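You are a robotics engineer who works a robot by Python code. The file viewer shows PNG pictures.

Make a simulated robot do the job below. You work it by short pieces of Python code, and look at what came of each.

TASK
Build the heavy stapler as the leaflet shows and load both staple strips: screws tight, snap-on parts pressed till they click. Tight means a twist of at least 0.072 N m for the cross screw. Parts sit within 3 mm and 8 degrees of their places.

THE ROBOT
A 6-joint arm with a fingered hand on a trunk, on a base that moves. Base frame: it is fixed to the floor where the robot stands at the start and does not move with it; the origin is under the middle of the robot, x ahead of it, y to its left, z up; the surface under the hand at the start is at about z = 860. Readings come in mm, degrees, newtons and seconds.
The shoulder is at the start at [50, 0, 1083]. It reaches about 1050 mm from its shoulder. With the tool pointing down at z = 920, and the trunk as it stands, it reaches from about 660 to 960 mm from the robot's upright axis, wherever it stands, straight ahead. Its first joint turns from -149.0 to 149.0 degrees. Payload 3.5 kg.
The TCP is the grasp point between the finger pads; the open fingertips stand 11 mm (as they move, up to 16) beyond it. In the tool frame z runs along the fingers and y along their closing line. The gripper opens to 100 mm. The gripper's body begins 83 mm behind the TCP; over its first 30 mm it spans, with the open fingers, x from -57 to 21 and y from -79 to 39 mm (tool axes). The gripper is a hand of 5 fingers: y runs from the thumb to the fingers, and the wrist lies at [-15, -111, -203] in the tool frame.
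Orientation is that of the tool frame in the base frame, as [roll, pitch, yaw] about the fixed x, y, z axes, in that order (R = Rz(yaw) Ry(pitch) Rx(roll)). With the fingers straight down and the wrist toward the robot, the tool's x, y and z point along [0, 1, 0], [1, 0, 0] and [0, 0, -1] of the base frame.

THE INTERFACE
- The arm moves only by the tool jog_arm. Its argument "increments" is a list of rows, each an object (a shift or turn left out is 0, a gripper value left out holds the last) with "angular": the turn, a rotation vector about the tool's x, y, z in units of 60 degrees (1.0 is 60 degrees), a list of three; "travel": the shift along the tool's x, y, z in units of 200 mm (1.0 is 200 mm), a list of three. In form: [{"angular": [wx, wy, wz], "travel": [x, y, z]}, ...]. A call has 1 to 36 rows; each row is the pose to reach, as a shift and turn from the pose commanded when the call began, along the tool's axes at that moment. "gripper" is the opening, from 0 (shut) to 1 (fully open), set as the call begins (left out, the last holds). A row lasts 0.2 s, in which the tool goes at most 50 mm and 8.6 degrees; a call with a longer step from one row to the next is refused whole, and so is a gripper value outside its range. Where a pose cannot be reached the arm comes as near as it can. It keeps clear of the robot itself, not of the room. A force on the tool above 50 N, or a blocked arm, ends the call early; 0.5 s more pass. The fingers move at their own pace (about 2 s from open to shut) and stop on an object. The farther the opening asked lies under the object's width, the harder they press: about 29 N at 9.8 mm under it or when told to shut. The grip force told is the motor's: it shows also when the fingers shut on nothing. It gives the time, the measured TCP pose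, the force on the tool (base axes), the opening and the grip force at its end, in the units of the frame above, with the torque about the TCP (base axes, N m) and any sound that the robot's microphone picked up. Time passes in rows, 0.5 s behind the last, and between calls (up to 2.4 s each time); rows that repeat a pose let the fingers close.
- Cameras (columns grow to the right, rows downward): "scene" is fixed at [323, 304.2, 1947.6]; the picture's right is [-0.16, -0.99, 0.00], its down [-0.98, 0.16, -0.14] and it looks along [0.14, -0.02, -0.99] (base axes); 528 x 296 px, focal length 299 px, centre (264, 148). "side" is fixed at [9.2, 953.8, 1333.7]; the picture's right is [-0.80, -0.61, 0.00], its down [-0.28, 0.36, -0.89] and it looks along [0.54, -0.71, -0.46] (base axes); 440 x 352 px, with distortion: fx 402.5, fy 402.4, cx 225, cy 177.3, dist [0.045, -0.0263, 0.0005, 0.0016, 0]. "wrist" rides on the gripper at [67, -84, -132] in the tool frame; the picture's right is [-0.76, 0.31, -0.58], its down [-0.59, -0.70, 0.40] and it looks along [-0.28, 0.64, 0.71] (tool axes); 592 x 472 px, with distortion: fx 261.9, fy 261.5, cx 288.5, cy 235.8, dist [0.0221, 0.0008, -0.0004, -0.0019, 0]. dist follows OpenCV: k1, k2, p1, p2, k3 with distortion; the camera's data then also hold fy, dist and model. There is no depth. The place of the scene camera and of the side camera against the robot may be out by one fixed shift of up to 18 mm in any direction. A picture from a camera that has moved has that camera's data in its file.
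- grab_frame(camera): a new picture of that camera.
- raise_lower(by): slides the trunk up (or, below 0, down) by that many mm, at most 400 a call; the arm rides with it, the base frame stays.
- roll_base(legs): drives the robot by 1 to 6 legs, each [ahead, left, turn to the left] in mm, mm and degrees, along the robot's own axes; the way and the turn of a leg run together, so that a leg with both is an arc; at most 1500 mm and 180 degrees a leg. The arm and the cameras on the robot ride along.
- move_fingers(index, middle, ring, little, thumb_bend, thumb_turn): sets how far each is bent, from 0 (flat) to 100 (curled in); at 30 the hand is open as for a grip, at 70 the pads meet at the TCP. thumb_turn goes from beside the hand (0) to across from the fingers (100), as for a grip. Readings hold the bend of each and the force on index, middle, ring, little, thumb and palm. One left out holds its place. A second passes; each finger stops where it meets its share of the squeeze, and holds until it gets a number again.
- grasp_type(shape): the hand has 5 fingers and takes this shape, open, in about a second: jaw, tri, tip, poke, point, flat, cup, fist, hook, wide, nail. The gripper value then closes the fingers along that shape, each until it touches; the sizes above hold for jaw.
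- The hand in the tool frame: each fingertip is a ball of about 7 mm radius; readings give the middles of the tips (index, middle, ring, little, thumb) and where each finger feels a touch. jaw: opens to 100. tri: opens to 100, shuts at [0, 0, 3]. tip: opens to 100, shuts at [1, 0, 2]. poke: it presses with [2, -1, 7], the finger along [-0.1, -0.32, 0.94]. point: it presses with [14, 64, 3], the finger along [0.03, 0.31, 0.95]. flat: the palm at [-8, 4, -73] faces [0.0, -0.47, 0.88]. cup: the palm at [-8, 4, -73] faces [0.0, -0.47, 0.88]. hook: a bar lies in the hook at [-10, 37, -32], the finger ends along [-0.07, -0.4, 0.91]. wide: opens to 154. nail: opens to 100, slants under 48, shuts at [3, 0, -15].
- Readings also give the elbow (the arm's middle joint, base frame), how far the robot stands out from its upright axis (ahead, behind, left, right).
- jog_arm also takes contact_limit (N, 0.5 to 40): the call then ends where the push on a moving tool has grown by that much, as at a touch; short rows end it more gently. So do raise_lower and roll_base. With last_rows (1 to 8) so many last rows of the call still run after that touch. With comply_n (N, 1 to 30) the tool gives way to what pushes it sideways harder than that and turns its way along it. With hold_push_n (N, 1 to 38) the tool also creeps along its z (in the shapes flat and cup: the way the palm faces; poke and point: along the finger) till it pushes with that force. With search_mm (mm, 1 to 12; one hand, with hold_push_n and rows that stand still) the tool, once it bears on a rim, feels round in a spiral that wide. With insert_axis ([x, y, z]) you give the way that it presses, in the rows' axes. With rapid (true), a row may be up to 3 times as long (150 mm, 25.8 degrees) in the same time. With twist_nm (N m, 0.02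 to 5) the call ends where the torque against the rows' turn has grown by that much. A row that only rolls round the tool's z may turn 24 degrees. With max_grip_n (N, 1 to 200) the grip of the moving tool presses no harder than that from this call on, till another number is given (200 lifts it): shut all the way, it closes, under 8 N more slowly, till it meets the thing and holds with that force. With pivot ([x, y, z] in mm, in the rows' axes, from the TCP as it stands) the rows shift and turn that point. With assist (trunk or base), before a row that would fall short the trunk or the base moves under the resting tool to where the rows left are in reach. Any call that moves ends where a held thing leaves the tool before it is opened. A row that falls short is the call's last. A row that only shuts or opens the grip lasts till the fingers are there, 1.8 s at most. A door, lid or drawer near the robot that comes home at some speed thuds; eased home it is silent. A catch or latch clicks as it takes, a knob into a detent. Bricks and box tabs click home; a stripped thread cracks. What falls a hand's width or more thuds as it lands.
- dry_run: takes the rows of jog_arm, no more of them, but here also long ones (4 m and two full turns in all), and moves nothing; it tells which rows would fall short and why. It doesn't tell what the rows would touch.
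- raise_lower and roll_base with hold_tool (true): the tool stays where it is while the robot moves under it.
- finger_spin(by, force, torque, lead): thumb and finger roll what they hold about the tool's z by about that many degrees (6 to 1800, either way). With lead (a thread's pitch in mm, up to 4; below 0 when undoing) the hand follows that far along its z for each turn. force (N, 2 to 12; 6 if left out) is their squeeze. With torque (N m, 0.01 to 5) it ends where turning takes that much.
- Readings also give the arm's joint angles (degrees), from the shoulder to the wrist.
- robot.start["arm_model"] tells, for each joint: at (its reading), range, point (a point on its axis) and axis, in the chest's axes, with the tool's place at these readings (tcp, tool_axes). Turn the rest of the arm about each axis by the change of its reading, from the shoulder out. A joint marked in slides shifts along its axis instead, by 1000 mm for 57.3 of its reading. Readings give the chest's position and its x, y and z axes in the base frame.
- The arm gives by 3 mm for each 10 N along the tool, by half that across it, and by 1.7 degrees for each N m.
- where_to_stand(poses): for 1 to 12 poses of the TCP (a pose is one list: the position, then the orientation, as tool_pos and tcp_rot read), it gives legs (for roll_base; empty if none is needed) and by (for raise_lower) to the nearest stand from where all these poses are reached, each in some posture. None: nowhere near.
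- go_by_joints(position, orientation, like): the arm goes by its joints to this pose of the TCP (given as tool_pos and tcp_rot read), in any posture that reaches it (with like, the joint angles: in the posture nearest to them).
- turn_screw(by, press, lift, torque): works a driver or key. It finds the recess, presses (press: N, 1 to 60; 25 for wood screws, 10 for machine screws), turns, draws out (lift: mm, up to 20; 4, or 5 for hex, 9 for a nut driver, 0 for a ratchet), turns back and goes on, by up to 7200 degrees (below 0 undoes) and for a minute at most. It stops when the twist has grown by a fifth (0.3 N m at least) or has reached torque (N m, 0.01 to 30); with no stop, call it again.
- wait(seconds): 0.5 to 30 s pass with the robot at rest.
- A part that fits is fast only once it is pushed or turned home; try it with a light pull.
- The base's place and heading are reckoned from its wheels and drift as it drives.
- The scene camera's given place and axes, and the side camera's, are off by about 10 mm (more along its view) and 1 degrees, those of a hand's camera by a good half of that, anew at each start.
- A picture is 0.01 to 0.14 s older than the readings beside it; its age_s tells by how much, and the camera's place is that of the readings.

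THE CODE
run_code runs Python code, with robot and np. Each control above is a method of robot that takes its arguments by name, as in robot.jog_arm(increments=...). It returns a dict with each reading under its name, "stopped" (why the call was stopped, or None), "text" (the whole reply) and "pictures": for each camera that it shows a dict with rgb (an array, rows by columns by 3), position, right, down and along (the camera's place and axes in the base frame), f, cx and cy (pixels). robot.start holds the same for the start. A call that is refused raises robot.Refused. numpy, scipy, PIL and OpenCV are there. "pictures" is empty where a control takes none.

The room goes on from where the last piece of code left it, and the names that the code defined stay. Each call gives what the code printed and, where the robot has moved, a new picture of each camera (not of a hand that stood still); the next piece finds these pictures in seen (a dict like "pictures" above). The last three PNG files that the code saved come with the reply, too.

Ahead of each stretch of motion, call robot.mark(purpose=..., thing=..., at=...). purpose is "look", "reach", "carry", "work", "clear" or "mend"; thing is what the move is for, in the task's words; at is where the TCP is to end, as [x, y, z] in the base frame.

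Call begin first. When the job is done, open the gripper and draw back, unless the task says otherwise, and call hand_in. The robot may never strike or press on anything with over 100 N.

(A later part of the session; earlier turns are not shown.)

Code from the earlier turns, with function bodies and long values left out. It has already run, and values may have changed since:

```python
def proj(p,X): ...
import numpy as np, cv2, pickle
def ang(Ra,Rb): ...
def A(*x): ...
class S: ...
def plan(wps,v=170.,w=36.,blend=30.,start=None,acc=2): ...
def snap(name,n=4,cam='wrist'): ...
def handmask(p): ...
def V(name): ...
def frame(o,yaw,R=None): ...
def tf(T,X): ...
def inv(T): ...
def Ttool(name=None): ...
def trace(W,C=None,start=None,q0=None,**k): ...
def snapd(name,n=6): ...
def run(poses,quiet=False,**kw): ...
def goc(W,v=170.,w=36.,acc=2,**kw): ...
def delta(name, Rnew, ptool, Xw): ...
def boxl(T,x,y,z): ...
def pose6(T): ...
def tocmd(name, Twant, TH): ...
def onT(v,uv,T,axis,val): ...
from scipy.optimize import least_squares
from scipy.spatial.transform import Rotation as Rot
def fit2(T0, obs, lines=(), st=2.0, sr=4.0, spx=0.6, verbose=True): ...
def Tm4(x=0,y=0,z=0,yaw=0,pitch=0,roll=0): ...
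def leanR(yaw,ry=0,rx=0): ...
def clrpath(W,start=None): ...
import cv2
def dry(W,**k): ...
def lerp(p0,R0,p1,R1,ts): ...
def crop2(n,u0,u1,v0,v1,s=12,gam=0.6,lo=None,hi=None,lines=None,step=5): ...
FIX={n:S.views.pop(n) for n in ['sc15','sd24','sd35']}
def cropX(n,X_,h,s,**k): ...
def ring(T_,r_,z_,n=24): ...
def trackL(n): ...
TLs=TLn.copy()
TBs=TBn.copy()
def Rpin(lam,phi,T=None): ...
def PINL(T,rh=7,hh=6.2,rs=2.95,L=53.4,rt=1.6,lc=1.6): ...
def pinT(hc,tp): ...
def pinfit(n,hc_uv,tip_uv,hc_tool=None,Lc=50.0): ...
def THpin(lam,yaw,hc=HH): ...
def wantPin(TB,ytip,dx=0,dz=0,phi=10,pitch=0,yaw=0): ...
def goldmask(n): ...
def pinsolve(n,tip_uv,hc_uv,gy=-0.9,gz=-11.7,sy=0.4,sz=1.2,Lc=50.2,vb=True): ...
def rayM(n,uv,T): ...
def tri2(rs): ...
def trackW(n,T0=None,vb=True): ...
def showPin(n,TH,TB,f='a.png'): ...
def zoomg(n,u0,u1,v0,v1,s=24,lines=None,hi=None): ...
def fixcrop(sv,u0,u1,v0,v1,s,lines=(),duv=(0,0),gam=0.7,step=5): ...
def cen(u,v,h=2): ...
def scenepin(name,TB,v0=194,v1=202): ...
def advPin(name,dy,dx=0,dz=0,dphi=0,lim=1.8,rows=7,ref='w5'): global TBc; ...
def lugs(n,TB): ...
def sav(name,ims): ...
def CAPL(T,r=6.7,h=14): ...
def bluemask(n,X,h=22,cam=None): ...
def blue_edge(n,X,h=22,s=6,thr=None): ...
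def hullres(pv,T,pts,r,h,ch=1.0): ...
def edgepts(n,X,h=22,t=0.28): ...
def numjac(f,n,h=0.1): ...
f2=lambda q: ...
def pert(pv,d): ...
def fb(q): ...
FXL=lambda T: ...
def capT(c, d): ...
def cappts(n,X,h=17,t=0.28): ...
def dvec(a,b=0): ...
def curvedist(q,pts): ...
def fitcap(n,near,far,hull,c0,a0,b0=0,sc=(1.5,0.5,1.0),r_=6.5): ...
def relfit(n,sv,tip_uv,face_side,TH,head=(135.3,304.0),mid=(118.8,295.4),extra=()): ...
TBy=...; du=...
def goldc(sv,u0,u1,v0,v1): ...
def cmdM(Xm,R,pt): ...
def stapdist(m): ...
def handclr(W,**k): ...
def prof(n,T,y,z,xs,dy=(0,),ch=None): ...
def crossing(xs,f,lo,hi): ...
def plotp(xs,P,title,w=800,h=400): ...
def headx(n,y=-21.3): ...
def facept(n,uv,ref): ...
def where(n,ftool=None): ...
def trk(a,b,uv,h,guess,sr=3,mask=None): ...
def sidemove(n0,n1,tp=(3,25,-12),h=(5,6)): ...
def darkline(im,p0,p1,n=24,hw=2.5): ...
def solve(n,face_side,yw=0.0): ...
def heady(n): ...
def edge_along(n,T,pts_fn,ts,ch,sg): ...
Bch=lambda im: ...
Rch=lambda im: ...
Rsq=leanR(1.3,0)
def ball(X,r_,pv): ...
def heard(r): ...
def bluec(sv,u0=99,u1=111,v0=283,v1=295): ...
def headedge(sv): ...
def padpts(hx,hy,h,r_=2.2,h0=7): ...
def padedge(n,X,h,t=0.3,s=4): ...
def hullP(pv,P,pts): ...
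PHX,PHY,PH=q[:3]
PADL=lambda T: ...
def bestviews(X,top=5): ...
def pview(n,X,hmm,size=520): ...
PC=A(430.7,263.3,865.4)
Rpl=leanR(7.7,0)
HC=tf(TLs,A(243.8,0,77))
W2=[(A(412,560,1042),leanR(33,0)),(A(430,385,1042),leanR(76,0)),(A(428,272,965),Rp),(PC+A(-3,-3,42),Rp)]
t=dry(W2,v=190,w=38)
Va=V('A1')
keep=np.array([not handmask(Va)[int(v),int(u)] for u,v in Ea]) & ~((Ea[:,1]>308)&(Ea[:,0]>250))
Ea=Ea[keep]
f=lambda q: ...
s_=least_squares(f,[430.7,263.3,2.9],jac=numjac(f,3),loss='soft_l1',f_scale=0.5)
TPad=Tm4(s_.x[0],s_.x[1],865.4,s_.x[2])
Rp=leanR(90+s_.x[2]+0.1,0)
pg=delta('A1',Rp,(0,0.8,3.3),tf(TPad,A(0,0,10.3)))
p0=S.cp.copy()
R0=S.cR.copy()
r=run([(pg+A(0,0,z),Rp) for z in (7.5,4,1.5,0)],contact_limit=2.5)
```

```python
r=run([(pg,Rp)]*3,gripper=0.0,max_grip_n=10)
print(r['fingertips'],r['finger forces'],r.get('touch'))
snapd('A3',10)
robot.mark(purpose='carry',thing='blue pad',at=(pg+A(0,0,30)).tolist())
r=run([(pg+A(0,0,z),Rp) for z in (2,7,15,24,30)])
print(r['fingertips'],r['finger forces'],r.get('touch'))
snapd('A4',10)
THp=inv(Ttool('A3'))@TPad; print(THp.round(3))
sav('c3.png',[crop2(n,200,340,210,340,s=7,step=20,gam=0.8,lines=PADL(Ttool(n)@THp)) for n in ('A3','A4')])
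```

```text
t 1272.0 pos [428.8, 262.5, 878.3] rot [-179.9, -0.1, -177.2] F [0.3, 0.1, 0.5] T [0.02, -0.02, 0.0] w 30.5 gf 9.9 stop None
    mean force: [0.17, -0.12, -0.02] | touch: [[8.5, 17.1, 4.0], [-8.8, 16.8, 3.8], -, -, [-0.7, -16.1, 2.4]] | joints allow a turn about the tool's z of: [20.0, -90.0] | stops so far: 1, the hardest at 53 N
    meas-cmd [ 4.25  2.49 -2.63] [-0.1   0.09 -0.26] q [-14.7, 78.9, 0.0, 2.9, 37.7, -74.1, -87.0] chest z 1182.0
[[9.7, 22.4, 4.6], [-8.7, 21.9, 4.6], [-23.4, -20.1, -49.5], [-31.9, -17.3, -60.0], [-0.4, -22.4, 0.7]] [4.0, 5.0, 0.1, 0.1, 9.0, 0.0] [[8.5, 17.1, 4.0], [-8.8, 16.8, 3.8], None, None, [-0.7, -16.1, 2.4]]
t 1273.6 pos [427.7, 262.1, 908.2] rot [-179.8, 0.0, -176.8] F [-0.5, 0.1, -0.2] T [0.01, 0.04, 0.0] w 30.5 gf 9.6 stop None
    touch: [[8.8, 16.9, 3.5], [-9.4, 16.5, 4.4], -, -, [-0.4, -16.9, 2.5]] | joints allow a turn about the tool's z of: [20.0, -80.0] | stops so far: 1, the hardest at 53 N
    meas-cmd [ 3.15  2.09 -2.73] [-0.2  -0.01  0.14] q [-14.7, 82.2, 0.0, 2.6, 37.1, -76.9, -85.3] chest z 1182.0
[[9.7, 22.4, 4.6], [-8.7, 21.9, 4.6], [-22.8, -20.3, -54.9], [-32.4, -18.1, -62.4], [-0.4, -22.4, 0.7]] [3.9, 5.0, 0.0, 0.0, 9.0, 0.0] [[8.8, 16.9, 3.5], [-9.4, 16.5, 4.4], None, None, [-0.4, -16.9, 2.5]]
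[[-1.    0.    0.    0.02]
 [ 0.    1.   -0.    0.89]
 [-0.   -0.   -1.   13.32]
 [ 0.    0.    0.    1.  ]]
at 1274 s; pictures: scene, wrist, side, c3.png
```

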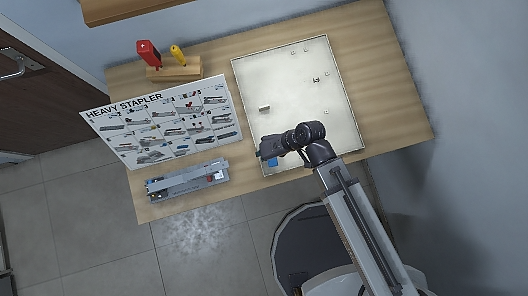

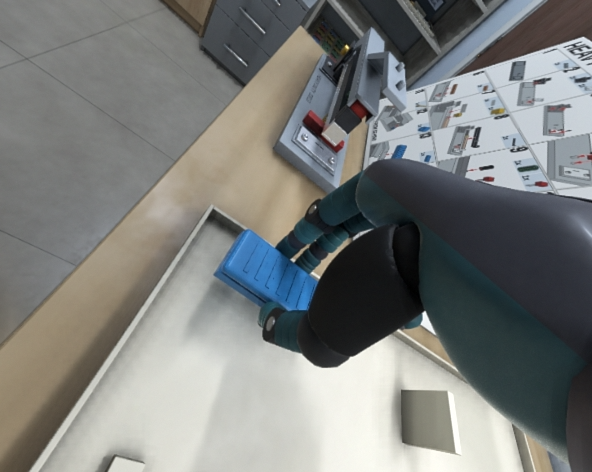

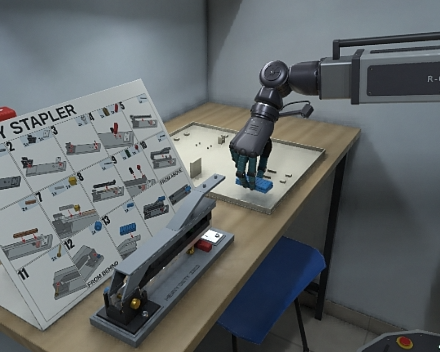

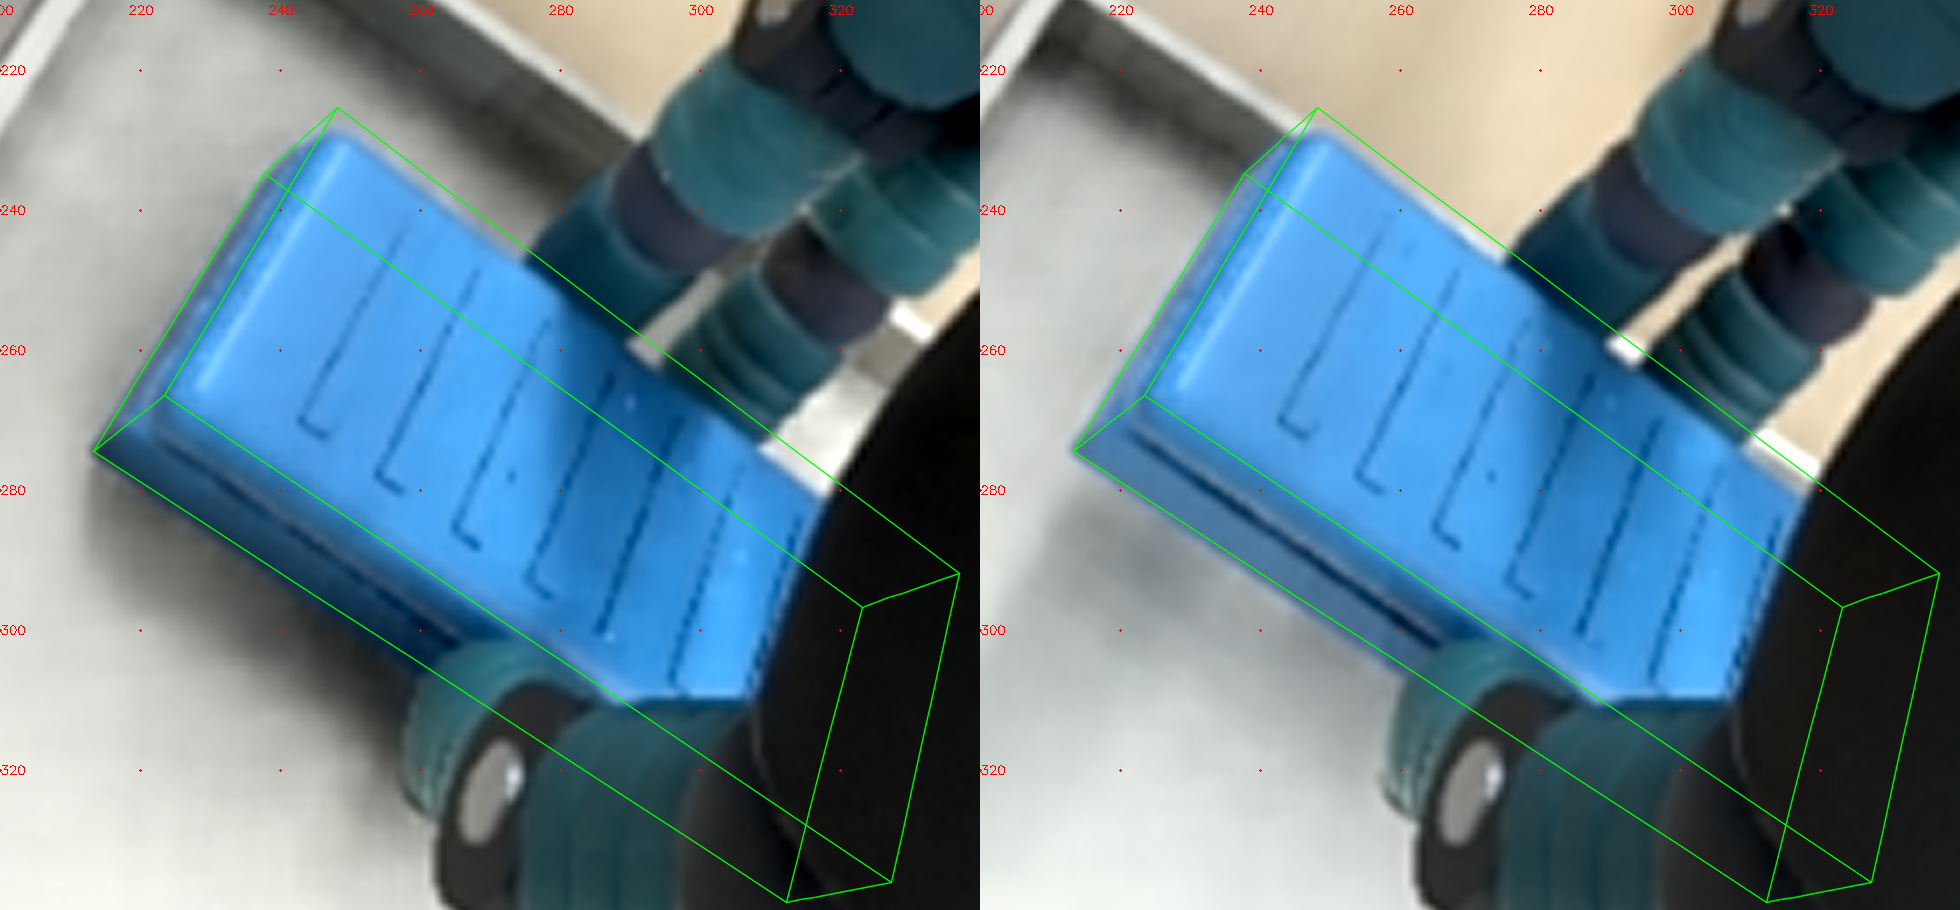

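```python
TLn=TBy@Tm4(-0.2,0,0)@inv(TBs)@TLs   # lever as the latest hinge fit has it
HC=tf(TLs,A(243.8,0,77)); BL=TLs[:3,:3]
pv_=HC+BL@A(6,16,26+13.3)-A(4,3,-2)
W3=[(PC+A(8,10,95),leanR(88,0)),(A(452,335,1020),leanR(62,0)),(pv_+A(10,-30,14),leanR(20,0)),(pv_,Rpl)]
t=dry(W3,v=150,w=34); assert t.startswith('every'),t
print(clrpath(W3))
for p,R in plan(W3,v=150,w=34):
    P=tf(inv(TLs)@frame(p+A(4,3,-2),0,R)@THp,np.array([(a*PHX,b*PHY,0) for a in(-1,1) for b in(-1,1)])); print((round(P[:,0].min()),round(P[:,2].min())),end=' ')
robot.mark(purpose='carry',thing='blue pad',at=pv_.tolist())
r=goc(W3,v=150,w=34)
print(r['fingertips'],r['finger forces'])
snapd('A5',12); snap('A5s',10,'side'); FIX['A5s']=S.views.pop('A5s')
def HANDL(T): return boxl(T,(206.4,280.7),(-11.7,11.7),(70,77))+[tf(T,np.array([(206.4,y,77),(122.2,y,46)])) for y in (-11.7,11.7)]+[ring(T@Tm4(x,0,0),2.9,z) for x in (223.8,263.7) for z in (77,82.8)]
sav('c3.png',[crop2('A5',130,340,170,370,s=7,step=20,gam=0.9,lines=PADL(Ttool('A5')@THp)+HANDL(TLs))])
```

```text
{'dmin': np.int64(502), 'dmax': np.int64(536), 'wrist': np.int64(273), 'cam': np.int64(274), 'hand': np.int64(92), 'icam': 0, 'n': 15}
(403, -5) (397, 14) (385, 37) (368, 55) (349, 70) (331, 84) (315, 95) (300, 100) (287, 104) (275, 107) (262, 110) (251, 113) (239, 114) (225, 110) (215, 105) (210, 103) t 1277.2 pos [425.5, 439.6, 1024.5] rot [180.0, -0.1, 97.8] F [-0.1, 0.6, -0.6] T [0.01, -0.02, 0.01] w 28.8 gf 9.6 stop None
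    touch: [[8.2, 15.8, 3.4], [-9.1, 16.3, 4.4], -, -, [-1.7, -17.7, 3.3]] | joints allow a turn about the tool's z of: [80.0, -100.0] | stops so far: 1, the hardest at 53 N
    meas-cmd [ 2.97  3.2  -2.38] [0.1  0.01 0.1 ] q [-46.1, 94.7, 0.0, 3.4, -24.1, -66.2, 42.9] chest z 1183.0
[[8.1, 21.5, 3.7], [-8.7, 21.9, 4.6], [-23.2, -18.6, -55.1], [-32.5, -16.1, -63.2], [-0.6, -23.2, 2.9]] [3.8, 4.5, 0.0, 0.0, 8.6, 0.1]
at 1277 s; pictures: scene, wrist, side, c3.png
```

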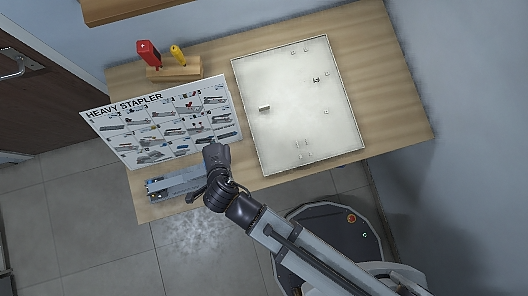

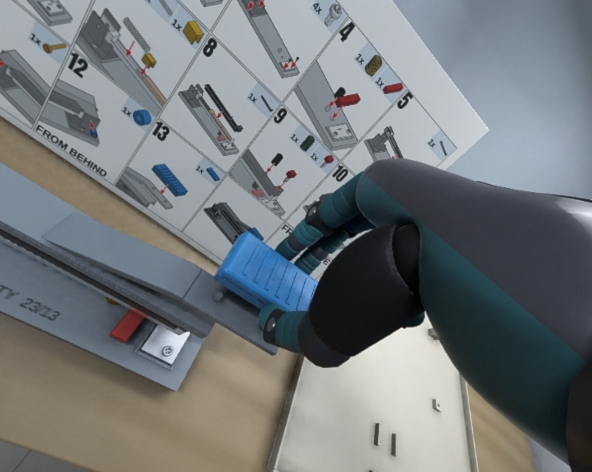

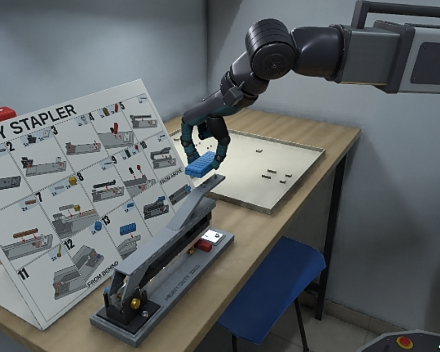

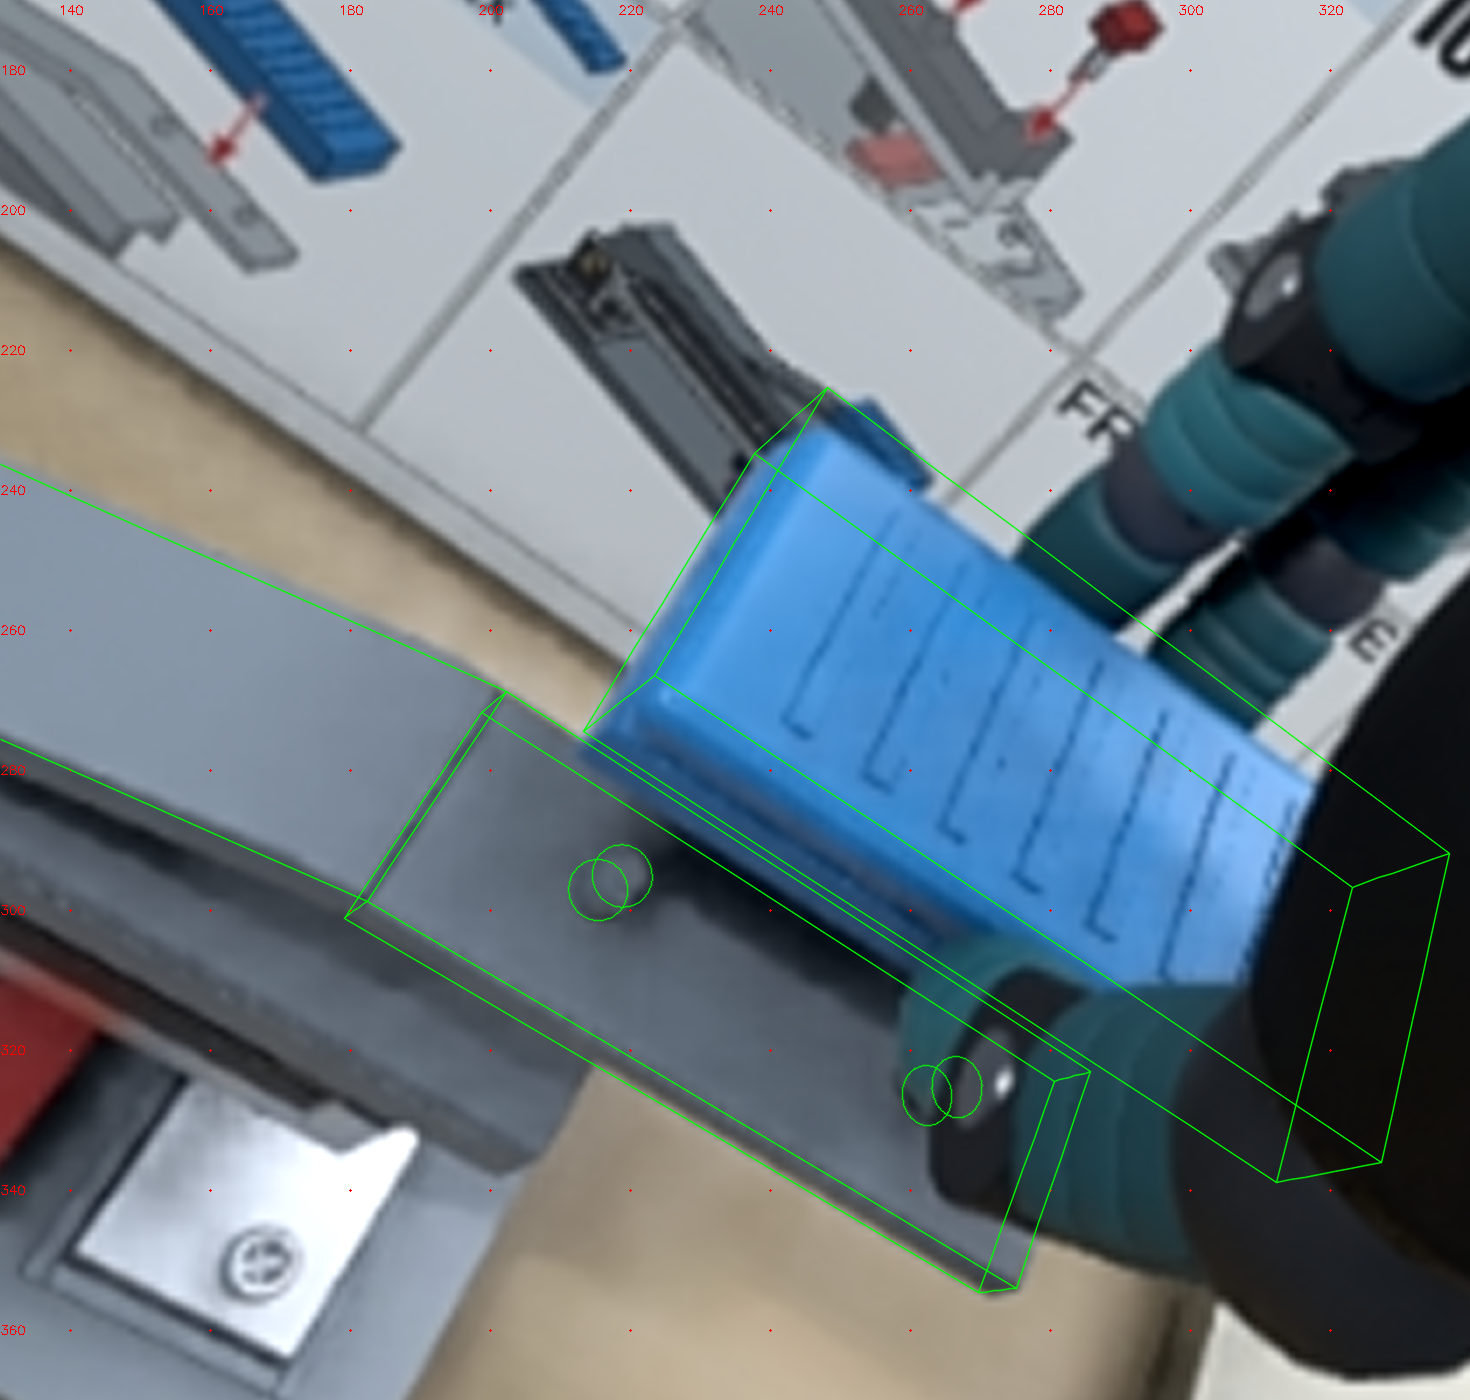

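```python
TPad3=TPad.copy()
Ea=padedge('A3',PC+A(0,0,7),80); Va=V('A3')
Ea=np.array([p for p in Ea if (p[0]<272 and p[1]<296 and not(p[0]>255 and p[1]>285)) or (309.5<p[0]<316 and p[1]<280)])
f=lambda q:hullP(Va,tf(Tm4(q[0],q[1],865.4,q[2]),padpts(PHX,PHY,PH)),Ea)
s_=least_squares(f,[430.3,263.4,2.9],jac=numjac(f,3),loss='soft_l1',f_scale=0.5); print(s_.x.round(2),np.std(s_.fun).round(2),len(Ea))
TPad3=Tm4(s_.x[0],s_.x[1],865.4,s_.x[2]); THp3=inv(Ttool('A3'))@TPad3; print(THp3[:3,3])
feat=[((243.5,270.5),PH),((254.5,278.5),PH),((265.5,286),PH),((276,293.3),PH),((247.5,230.5),PH-1),((226.5,267),PH-1),((214.5,274.3),0.5),((273,278),PH),((296.5,306),PH),((311,279),PH-0.5)]
FX=[onT('A3',uv,TPad3,'z',z) for uv,z in feat]; print(np.round(FX,1).tolist())
def hp(im): g=im.astype(np.float32); return g-cv2.GaussianBlur(g,(0,0),2.5)+128
def padfit(n,TH0,ref='A4',use=(0,1,2,3,4,5,6,8),verbose=True):
    obs=[]
    for i in use:
        uv=A(*feat[i][0]); g=proj(V(n),tf(Ttool(n)@TH0,FX[i]))
        c,sc=trk(hp(S.views[ref]['f32']),hp(S.views[n]['f32']),uv,(4,4),g,sr=3)
        if verbose: print(i,(c-uv).round(2),round(sc,2),end=' | ')
        if sc>0.72: obs.append((n,FX[i],c))
    T=fit2(Ttool(n)@TH0,obs,st=(1.5,1.5,0.8),sr=(2.5,1.5,1.5),spx=0.25,verbose=verbose); return inv(Ttool(n))@T
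THp5=padfit('A5',THp3); print(pose6(inv(THp3)@THp5))
sv5=FIX['A5s']
sav('c3.png',[fixcrop(sv5,175,240,140,205,15,gam=0.7,lines=PADL(Ttool('A5')@THp5)+HANDL(TLs),duv=du),fixcrop(sv5,175,240,140,205,15,gam=0.7)])
```

```text
[430.61 263.3    3.06] 3.54 21
[-0.31  0.73 13.32]
[[-28.9, -11.4, 14.7], [-20.9, -11.7, 14.7], [-12.8, -11.7, 14.7], [-4.8, -11.8, 14.7], [-38.2, 13.9, 13.7], [-38.0, -14.9, 13.7], [-39.3, -16.0, 0.5], [-10.4, -4.3, 14.7], [11.1, -11.1, 14.7], [15.7, 12.4, 14.2]]
0 [-0.9   2.88] 0.92 | 1 [-0.63  2.39] 0.89 | 2 [-0.42  2.24] 0.91 | 3 [-0.31  2.03] 0.85 | 4 [-4.28  0.91] 0.36 | 5 [-1.33  3.68] 0.72 | 6 [-0.17  3.55] 0.67 | 8 [0.25 0.93] 0.85 | dq [ 0.2  -0.61  0.03  0.86 -0.55  1.66] sd [0.53 0.72 0.59 2.09 0.83 0.46] res [-0.1  0.1 -0.1  0.2 -0.  -0.   0.1 -0.2  0.1 -0.1 -0.   0.1]
[ 0.2  -0.61  0.03  0.85 -0.56  1.66]
at 1277 s; pictures: c3.png
```

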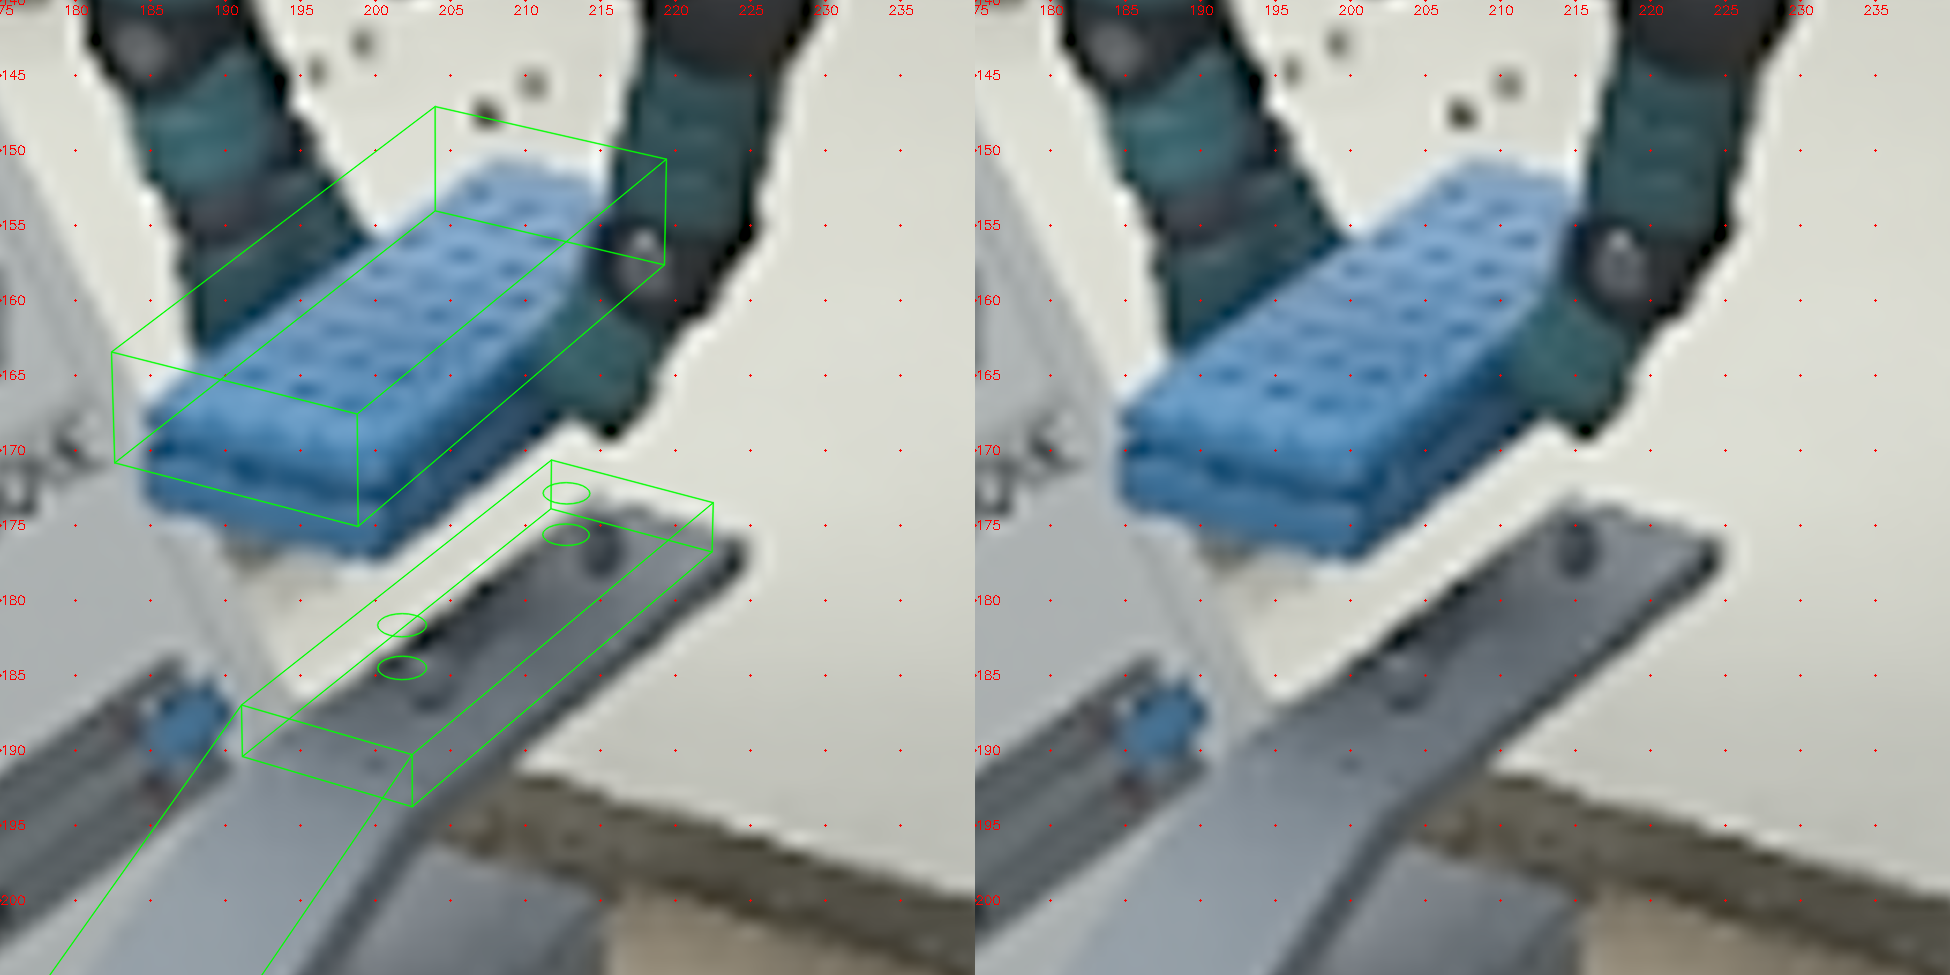

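```python
sav('c3.png',[crop2('A5',170,290,255,365,s=14,step=10,gam=0.8,lo=20,hi=150)])
```

```text
at 1277 s; pictures: c3.png
```

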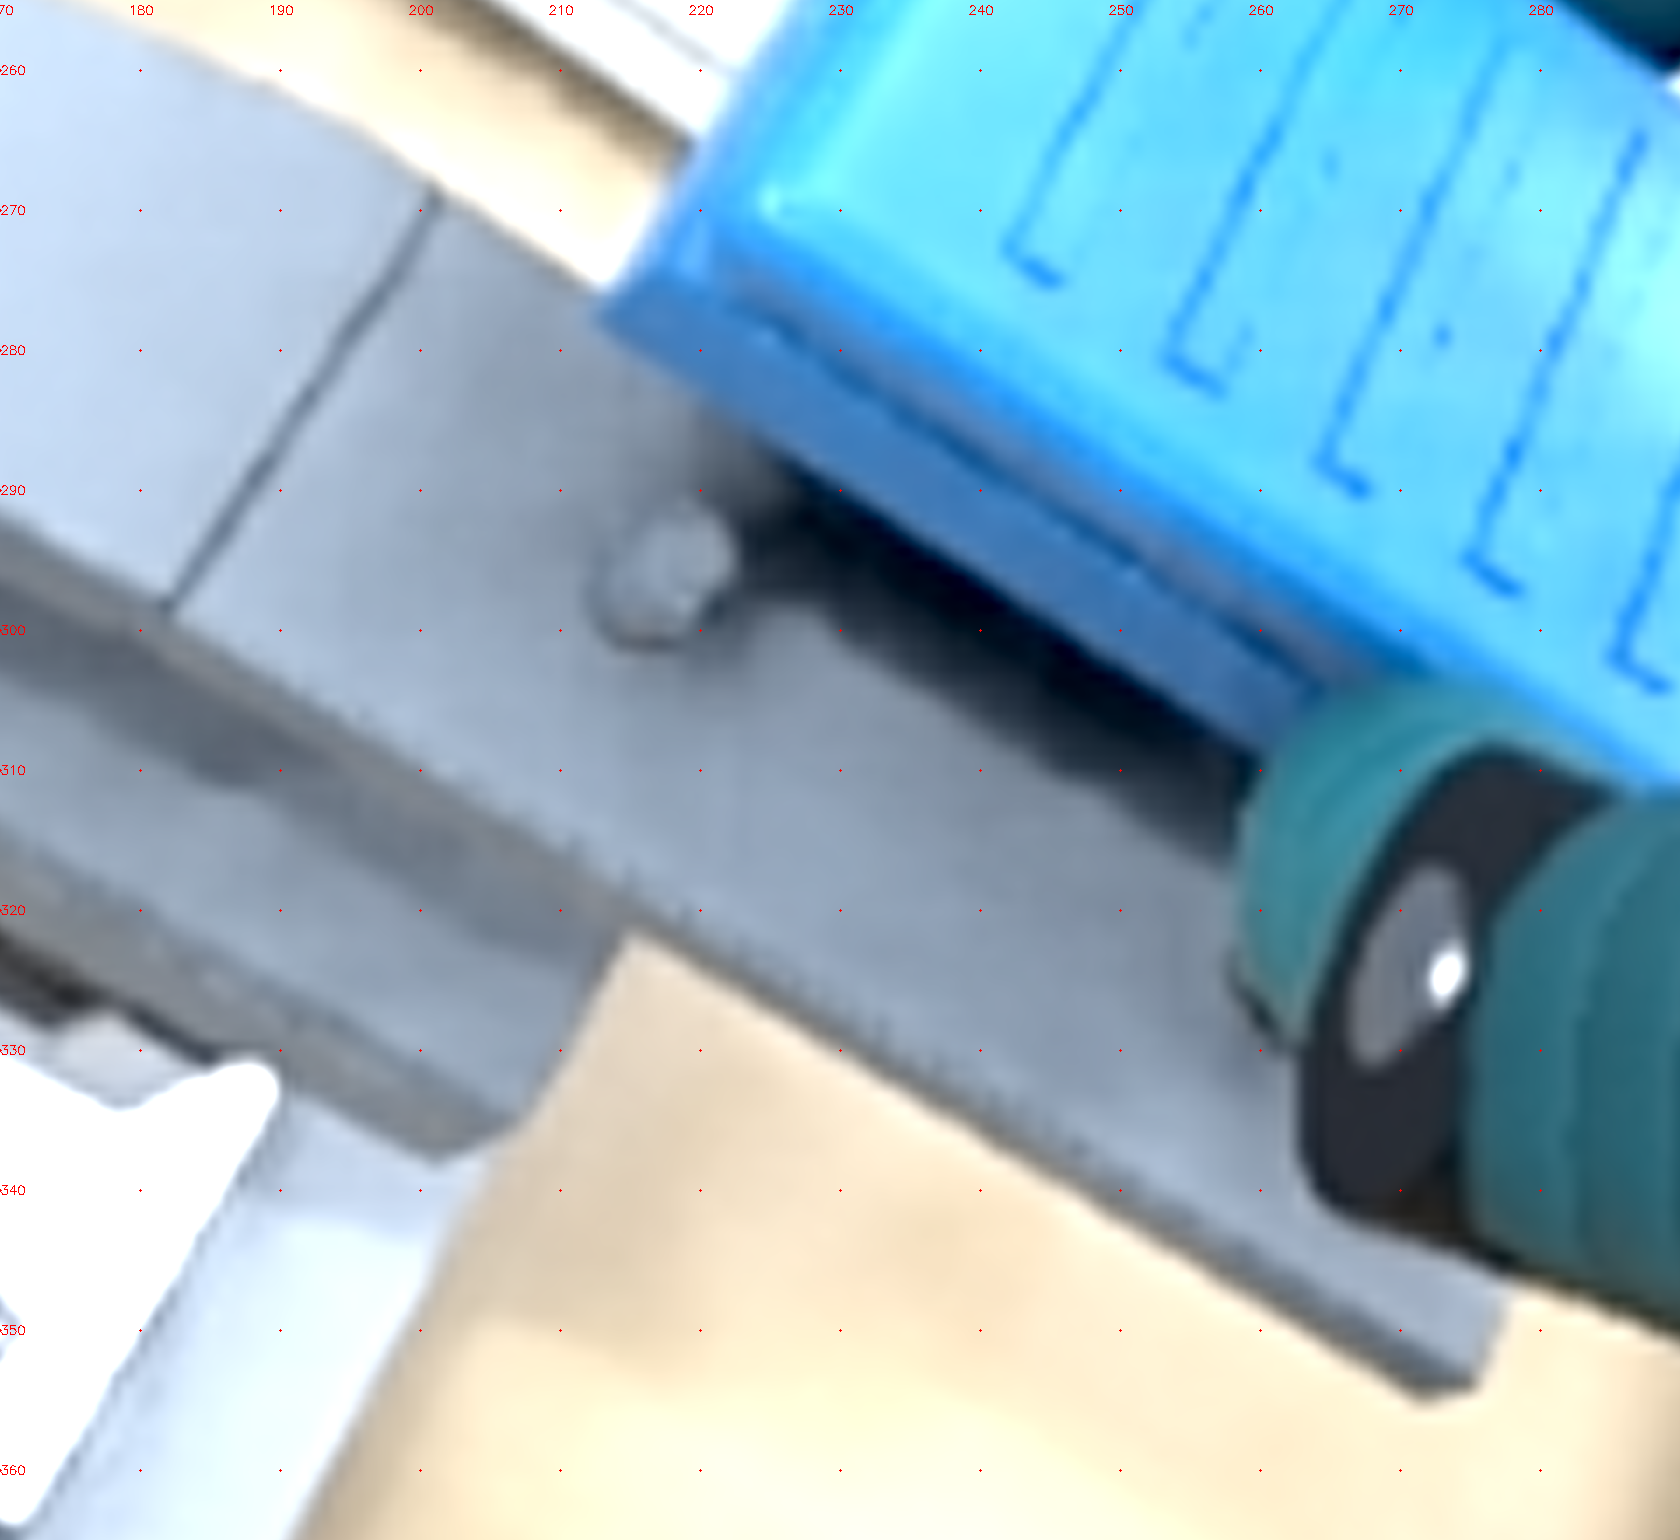

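```python
def Dq(q):
    D=np.eye(4); D[:3,:3]=Rot.from_rotvec(np.radians(q[3:6])).as_matrix(); D[:3,3]=q[:3]; return D
def lres(pv,T,a,b,uv,off_=(0,0)):
    P=proj(pv,tf(T,np.linspace(np.array(a,float),np.array(b,float),9)))+np.array(off_); return curvedist(P,np.array([uv],float))[0]
TH0=TLs@Tm4(243.75,0,77)   # handle frame: origin on its top, between the pegs
hw=lambda x,y,z:A(x-243.75,y,z-77)
V5=V('A5'); Tt5=Ttool('A5')
rib=[(FX[i],A(*feat[i][0])+A(*d)) for i,d in ((0,(-0.9,2.88)),(1,(-0.63,2.39)),(2,(-0.42,2.24)),(3,(-0.31,2.03)),(8,(0.25,0.93)))]
def fj(q):
    Th=TH0@Dq(q[:6]); Tp=Tt5@THp3@Dq(q[6:12]); o=q[12:14]; r=[]
    for X,uv,s in (((206.4,11.7,77),(201.3,268.6),.6),((206.4,-11.7,77),(181.5,298.7),.6),((280.7,-11.7,77),(275.3,354.0),.6),((223.8,0,77),(216.2,297.2),.35),((223.8,0,82.8),(219.1,294.6),.35)):
        r+=list((proj(V5,tf(Th,hw(*X)))-uv)/s)
    for a,b,uv in (((206.4,11.7,77),(280,11.7,77),(212,275.7)),((206.4,-11.7,77),(280,-11.7,77),(215,318.5)),((206.4,-11.7,77),(280,-11.7,77),(250,339)),((122.2,11.7,46),(206.4,11.7,77),(140,239.2))): r.append(lres(V5,Th,hw(*a),hw(*b),uv)/0.5)
    for X,uv in rib: r+=list((proj(V5,tf(Tp,X))-uv)/0.25)
    r+=list((proj(V5,tf(Tp,A(-PHX,-PHY,0)))-(212.3,277.8))/0.5)
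    for uv in ((225,286.6),(240,296.4),(258,308)): r.append(lres(V5,Tp,(-PHX,-PHY,0),(PHX,-PHY,0),uv)/0.4)
    for X,uv,s in (((263.7,0,79.5),(215,176.5),.3),((223.8,0,79.5),(203.6,185.5),.4),((280.7,-11.7,77),(224.9,175.9),.4),((280.7,11.7,77),(214.2,173.1),.4)): r+=list((proj(sv5,tf(Th,hw(*X)))+o-uv)/s)
    for X,uv,s in (((-PHX,-PHY,0),(200.5,177.7),.3),((-PHX,PHY,0),(184.6,173.8),.3)): r+=list((proj(sv5,tf(Tp,A(*X)))+o-uv)/s)
    r.append(lres(sv5,Tp,(-PHX,-PHY,0),(PHX,-PHY,0),(212,168.8),o)/0.3)
    r.append(lres(sv5,Tp,(-PHX,PHY-.7,PH-.7),(PHX,PHY-.7,PH-.7),(205,152.2),o)/0.3)
    r.append(lres(sv5,Tp,(PHX-.7,-PHY,PH-.7),(PHX-.7,PHY,PH-.7),(211,151.2),o)/0.3)
    return np.r_[r,q[:3]/2.0,q[3:6]/A(1,0.6,0.6),q[6:9]/A(1.5,1.5,0.8),q[9:12]/A(2.5,1.5,2)]
s_=least_squares(fj,np.r_[np.zeros(12),-10,-1.5]); q=s_.x; print(q.round(2)); print(s_.fun.round(1))
Th5=TH0@Dq(q[:6]); THp5=THp3@Dq(q[6:12]); du5=q[12:14]
rel=inv(Th5)@Tt5@THp5; print('pad rel. handle',pose6(rel))
cov=np.linalg.inv(s_.jac.T@s_.jac); Jr=np.array([(np.array(pose6(inv(TH0@Dq((q+d)[:6]))@Tt5@THp3@Dq((q+d)[6:12])))-np.array(pose6(rel)))/0.5 for d in np.eye(14)*0.5]).T; print('sd',np.sqrt(np.diag(Jr@cov@Jr.T)).round(2))
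Tl5=Th5@Tm4(-243.75,0,-77)
sav('c3.png',[fixcrop(sv5,175,240,140,205,14,gam=0.7,lines=PADL(Tt5@THp5)+HANDL(Tl5),duv=du5),crop2('A5',170,320,220,365,s=6.4,step=20,gam=0.9,lines=PADL(Tt5@THp5)+HANDL(Tl5))])
```

```text
[ -0.34  -0.52   1.27   0.18   0.19  -0.19   0.17  -1.64  -0.15  -1.77  -0.55   1.   -10.03  -1.21]
[ 1.9 -0.4  1.2 -0.3  0.   1.  -2.  -0.6 -0.3  1.2  1.8  0.6 -0.4 -1.4 -0.3 -1.  -0.4  0.1 -0.3 -0.2  0.2 -0.3 -0.6  2.3  0.1  2.1  0.1  1.5  2.7
 -0.5  0.6  0.6 -0.2 -0.6 -0.3 -0.8 -0.5  1.6 -0.4  1.   0.7  1.   0.9  1.4 -0.2 -0.3  0.6  0.2  0.3 -0.3  0.1 -1.1 -0.2 -0.7 -0.4  0.5]
pad rel. handle [ 6.56 15.69 24.32 -2.42 -1.08  1.32]
sd [0.33 0.4  0.57 0.93 0.65 0.42]
at 1277 s; pictures: c3.png
```

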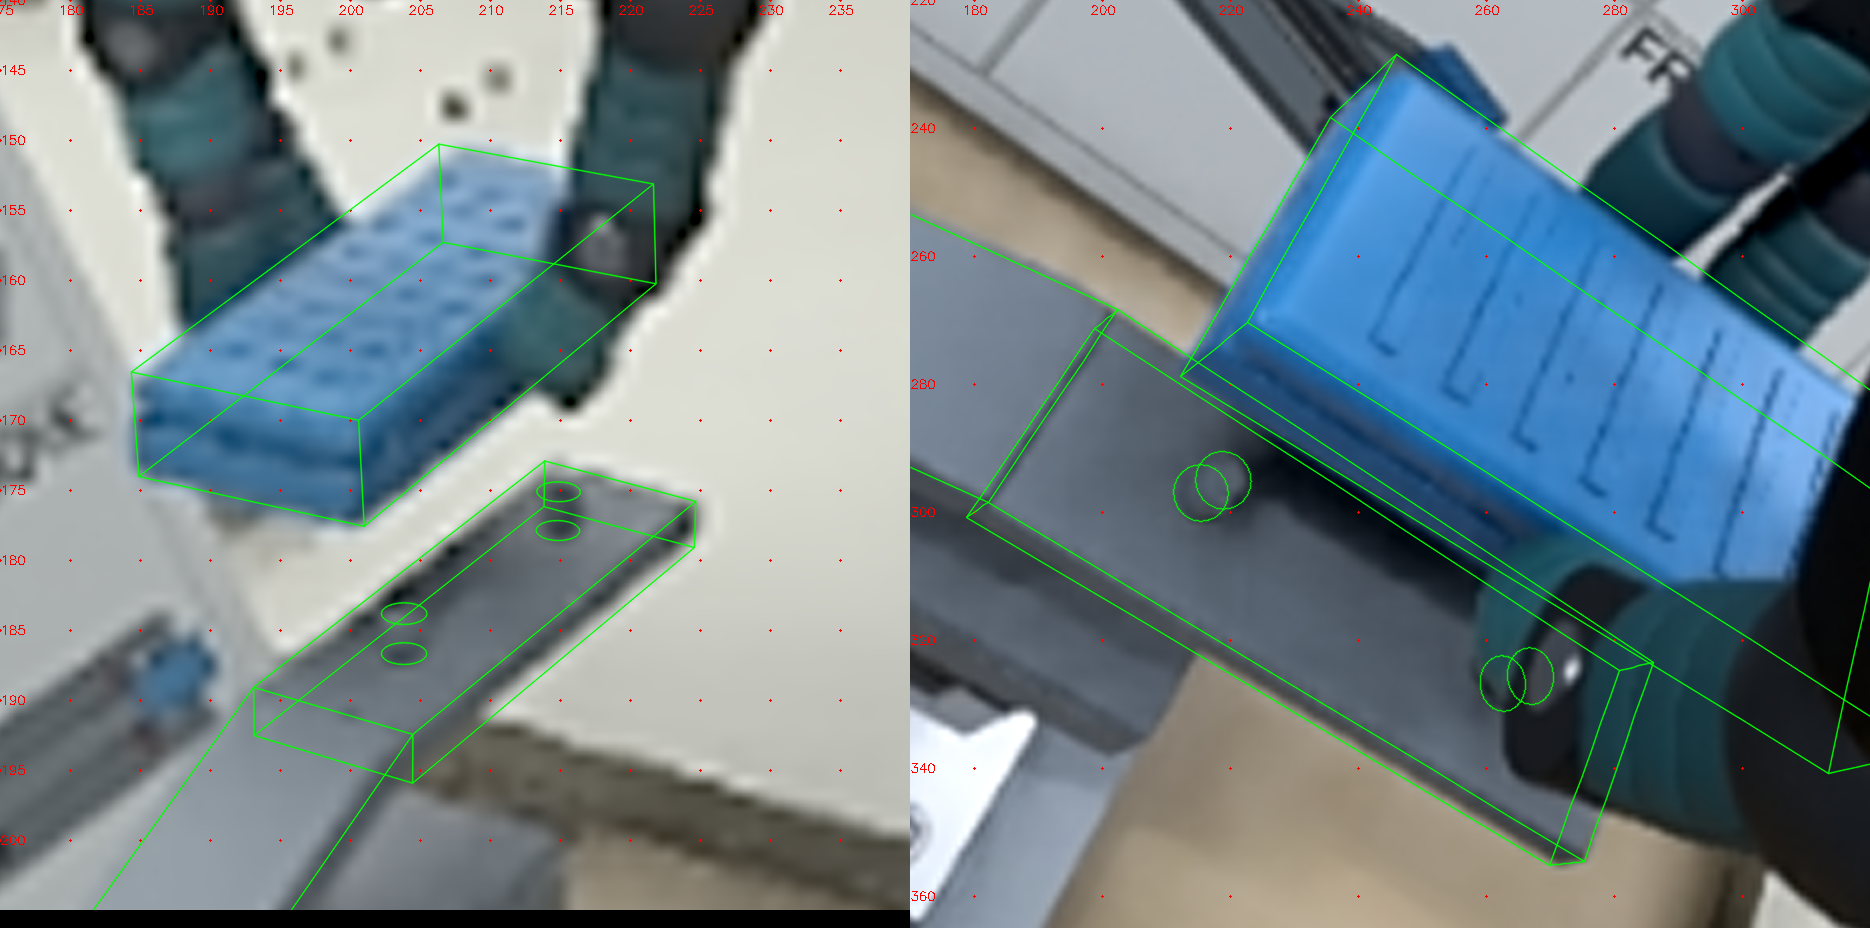

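```python
pc,Rc_=tocmd('A5',Th5@Tm4(0,0,8.0,0,0.3,-0.5),THp5); print(pc,S.cp,ang(Rc_,S.cR))
robot.mark(purpose='carry',thing='blue pad',at=pc.tolist())
p0=S.cp.copy(); R0=S.cR.copy(); L_=lerp(p0,R0,pc,Rc_,[0.2,0.5,0.8,0.96,1.0,1.0]); zt=[0.1,0.3,0.55,0.8,0.95,1.0]
r=run([(A(p[0],p[1],p0[2]+(pc[2]-p0[2])*z),R) for (p,R),z in zip(L_,zt)])
print(r['fingertips'],r['finger forces'])
snapd('A6',12); snap('A6s',12,'side'); FIX['A6s']=S.views.pop('A6s'); sv6=FIX['A6s']; Tt6=Ttool('A6')
print(pose6(inv(Th5)@Tt6@THp5))
sav('c3.png',[fixcrop(sv6,180,240,150,210,15,gam=0.7,lines=PADL(Tt6@THp5)+HANDL(Tl5),duv=du5),crop2('A6',170,300,215,335,s=7.5,step=20,gam=0.9,lines=PADL(Tt6@THp5)+HANDL(Tl5))])
```

```text
[ 405.89  440.56 1010.47] [ 422.53  436.4  1026.88] 2.696469301940471
t 1278.8 pos [408.6, 442.4, 1008.2] rot [178.1, -1.1, 96.3] F [0.2, 0.7, -0.2] T [-0.01, 0.02, 0.04] w 28.8 gf 9.9 stop None
    touch: [[7.6, 15.9, 4.3], [-8.9, 15.8, 4.7], -, -, [-1.5, -18.2, 3.6]] | joints allow a turn about the tool's z of: [90.0, -160.0] | stops so far: 1, the hardest at 53 N
    meas-cmd [ 2.71  1.84 -2.27] [-0.33 -0.07 -0.12] q [-48.1, 92.7, 0.0, 2.5, -26.9, -63.9, 48.1] chest z 1183.0
[[8.1, 21.5, 3.7], [-8.7, 21.9, 4.6], [-23.2, -18.6, -55.1], [-32.5, -16.1, -63.2], [-0.6, -23.2, 2.9]] [3.9, 4.6, 0.0, 0.0, 8.5, 0.0]
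[ 1.21 -0.59  8.07 -0.51 -0.1  -0.09]
at 1279 s; pictures: scene, wrist, side, c3.png
```

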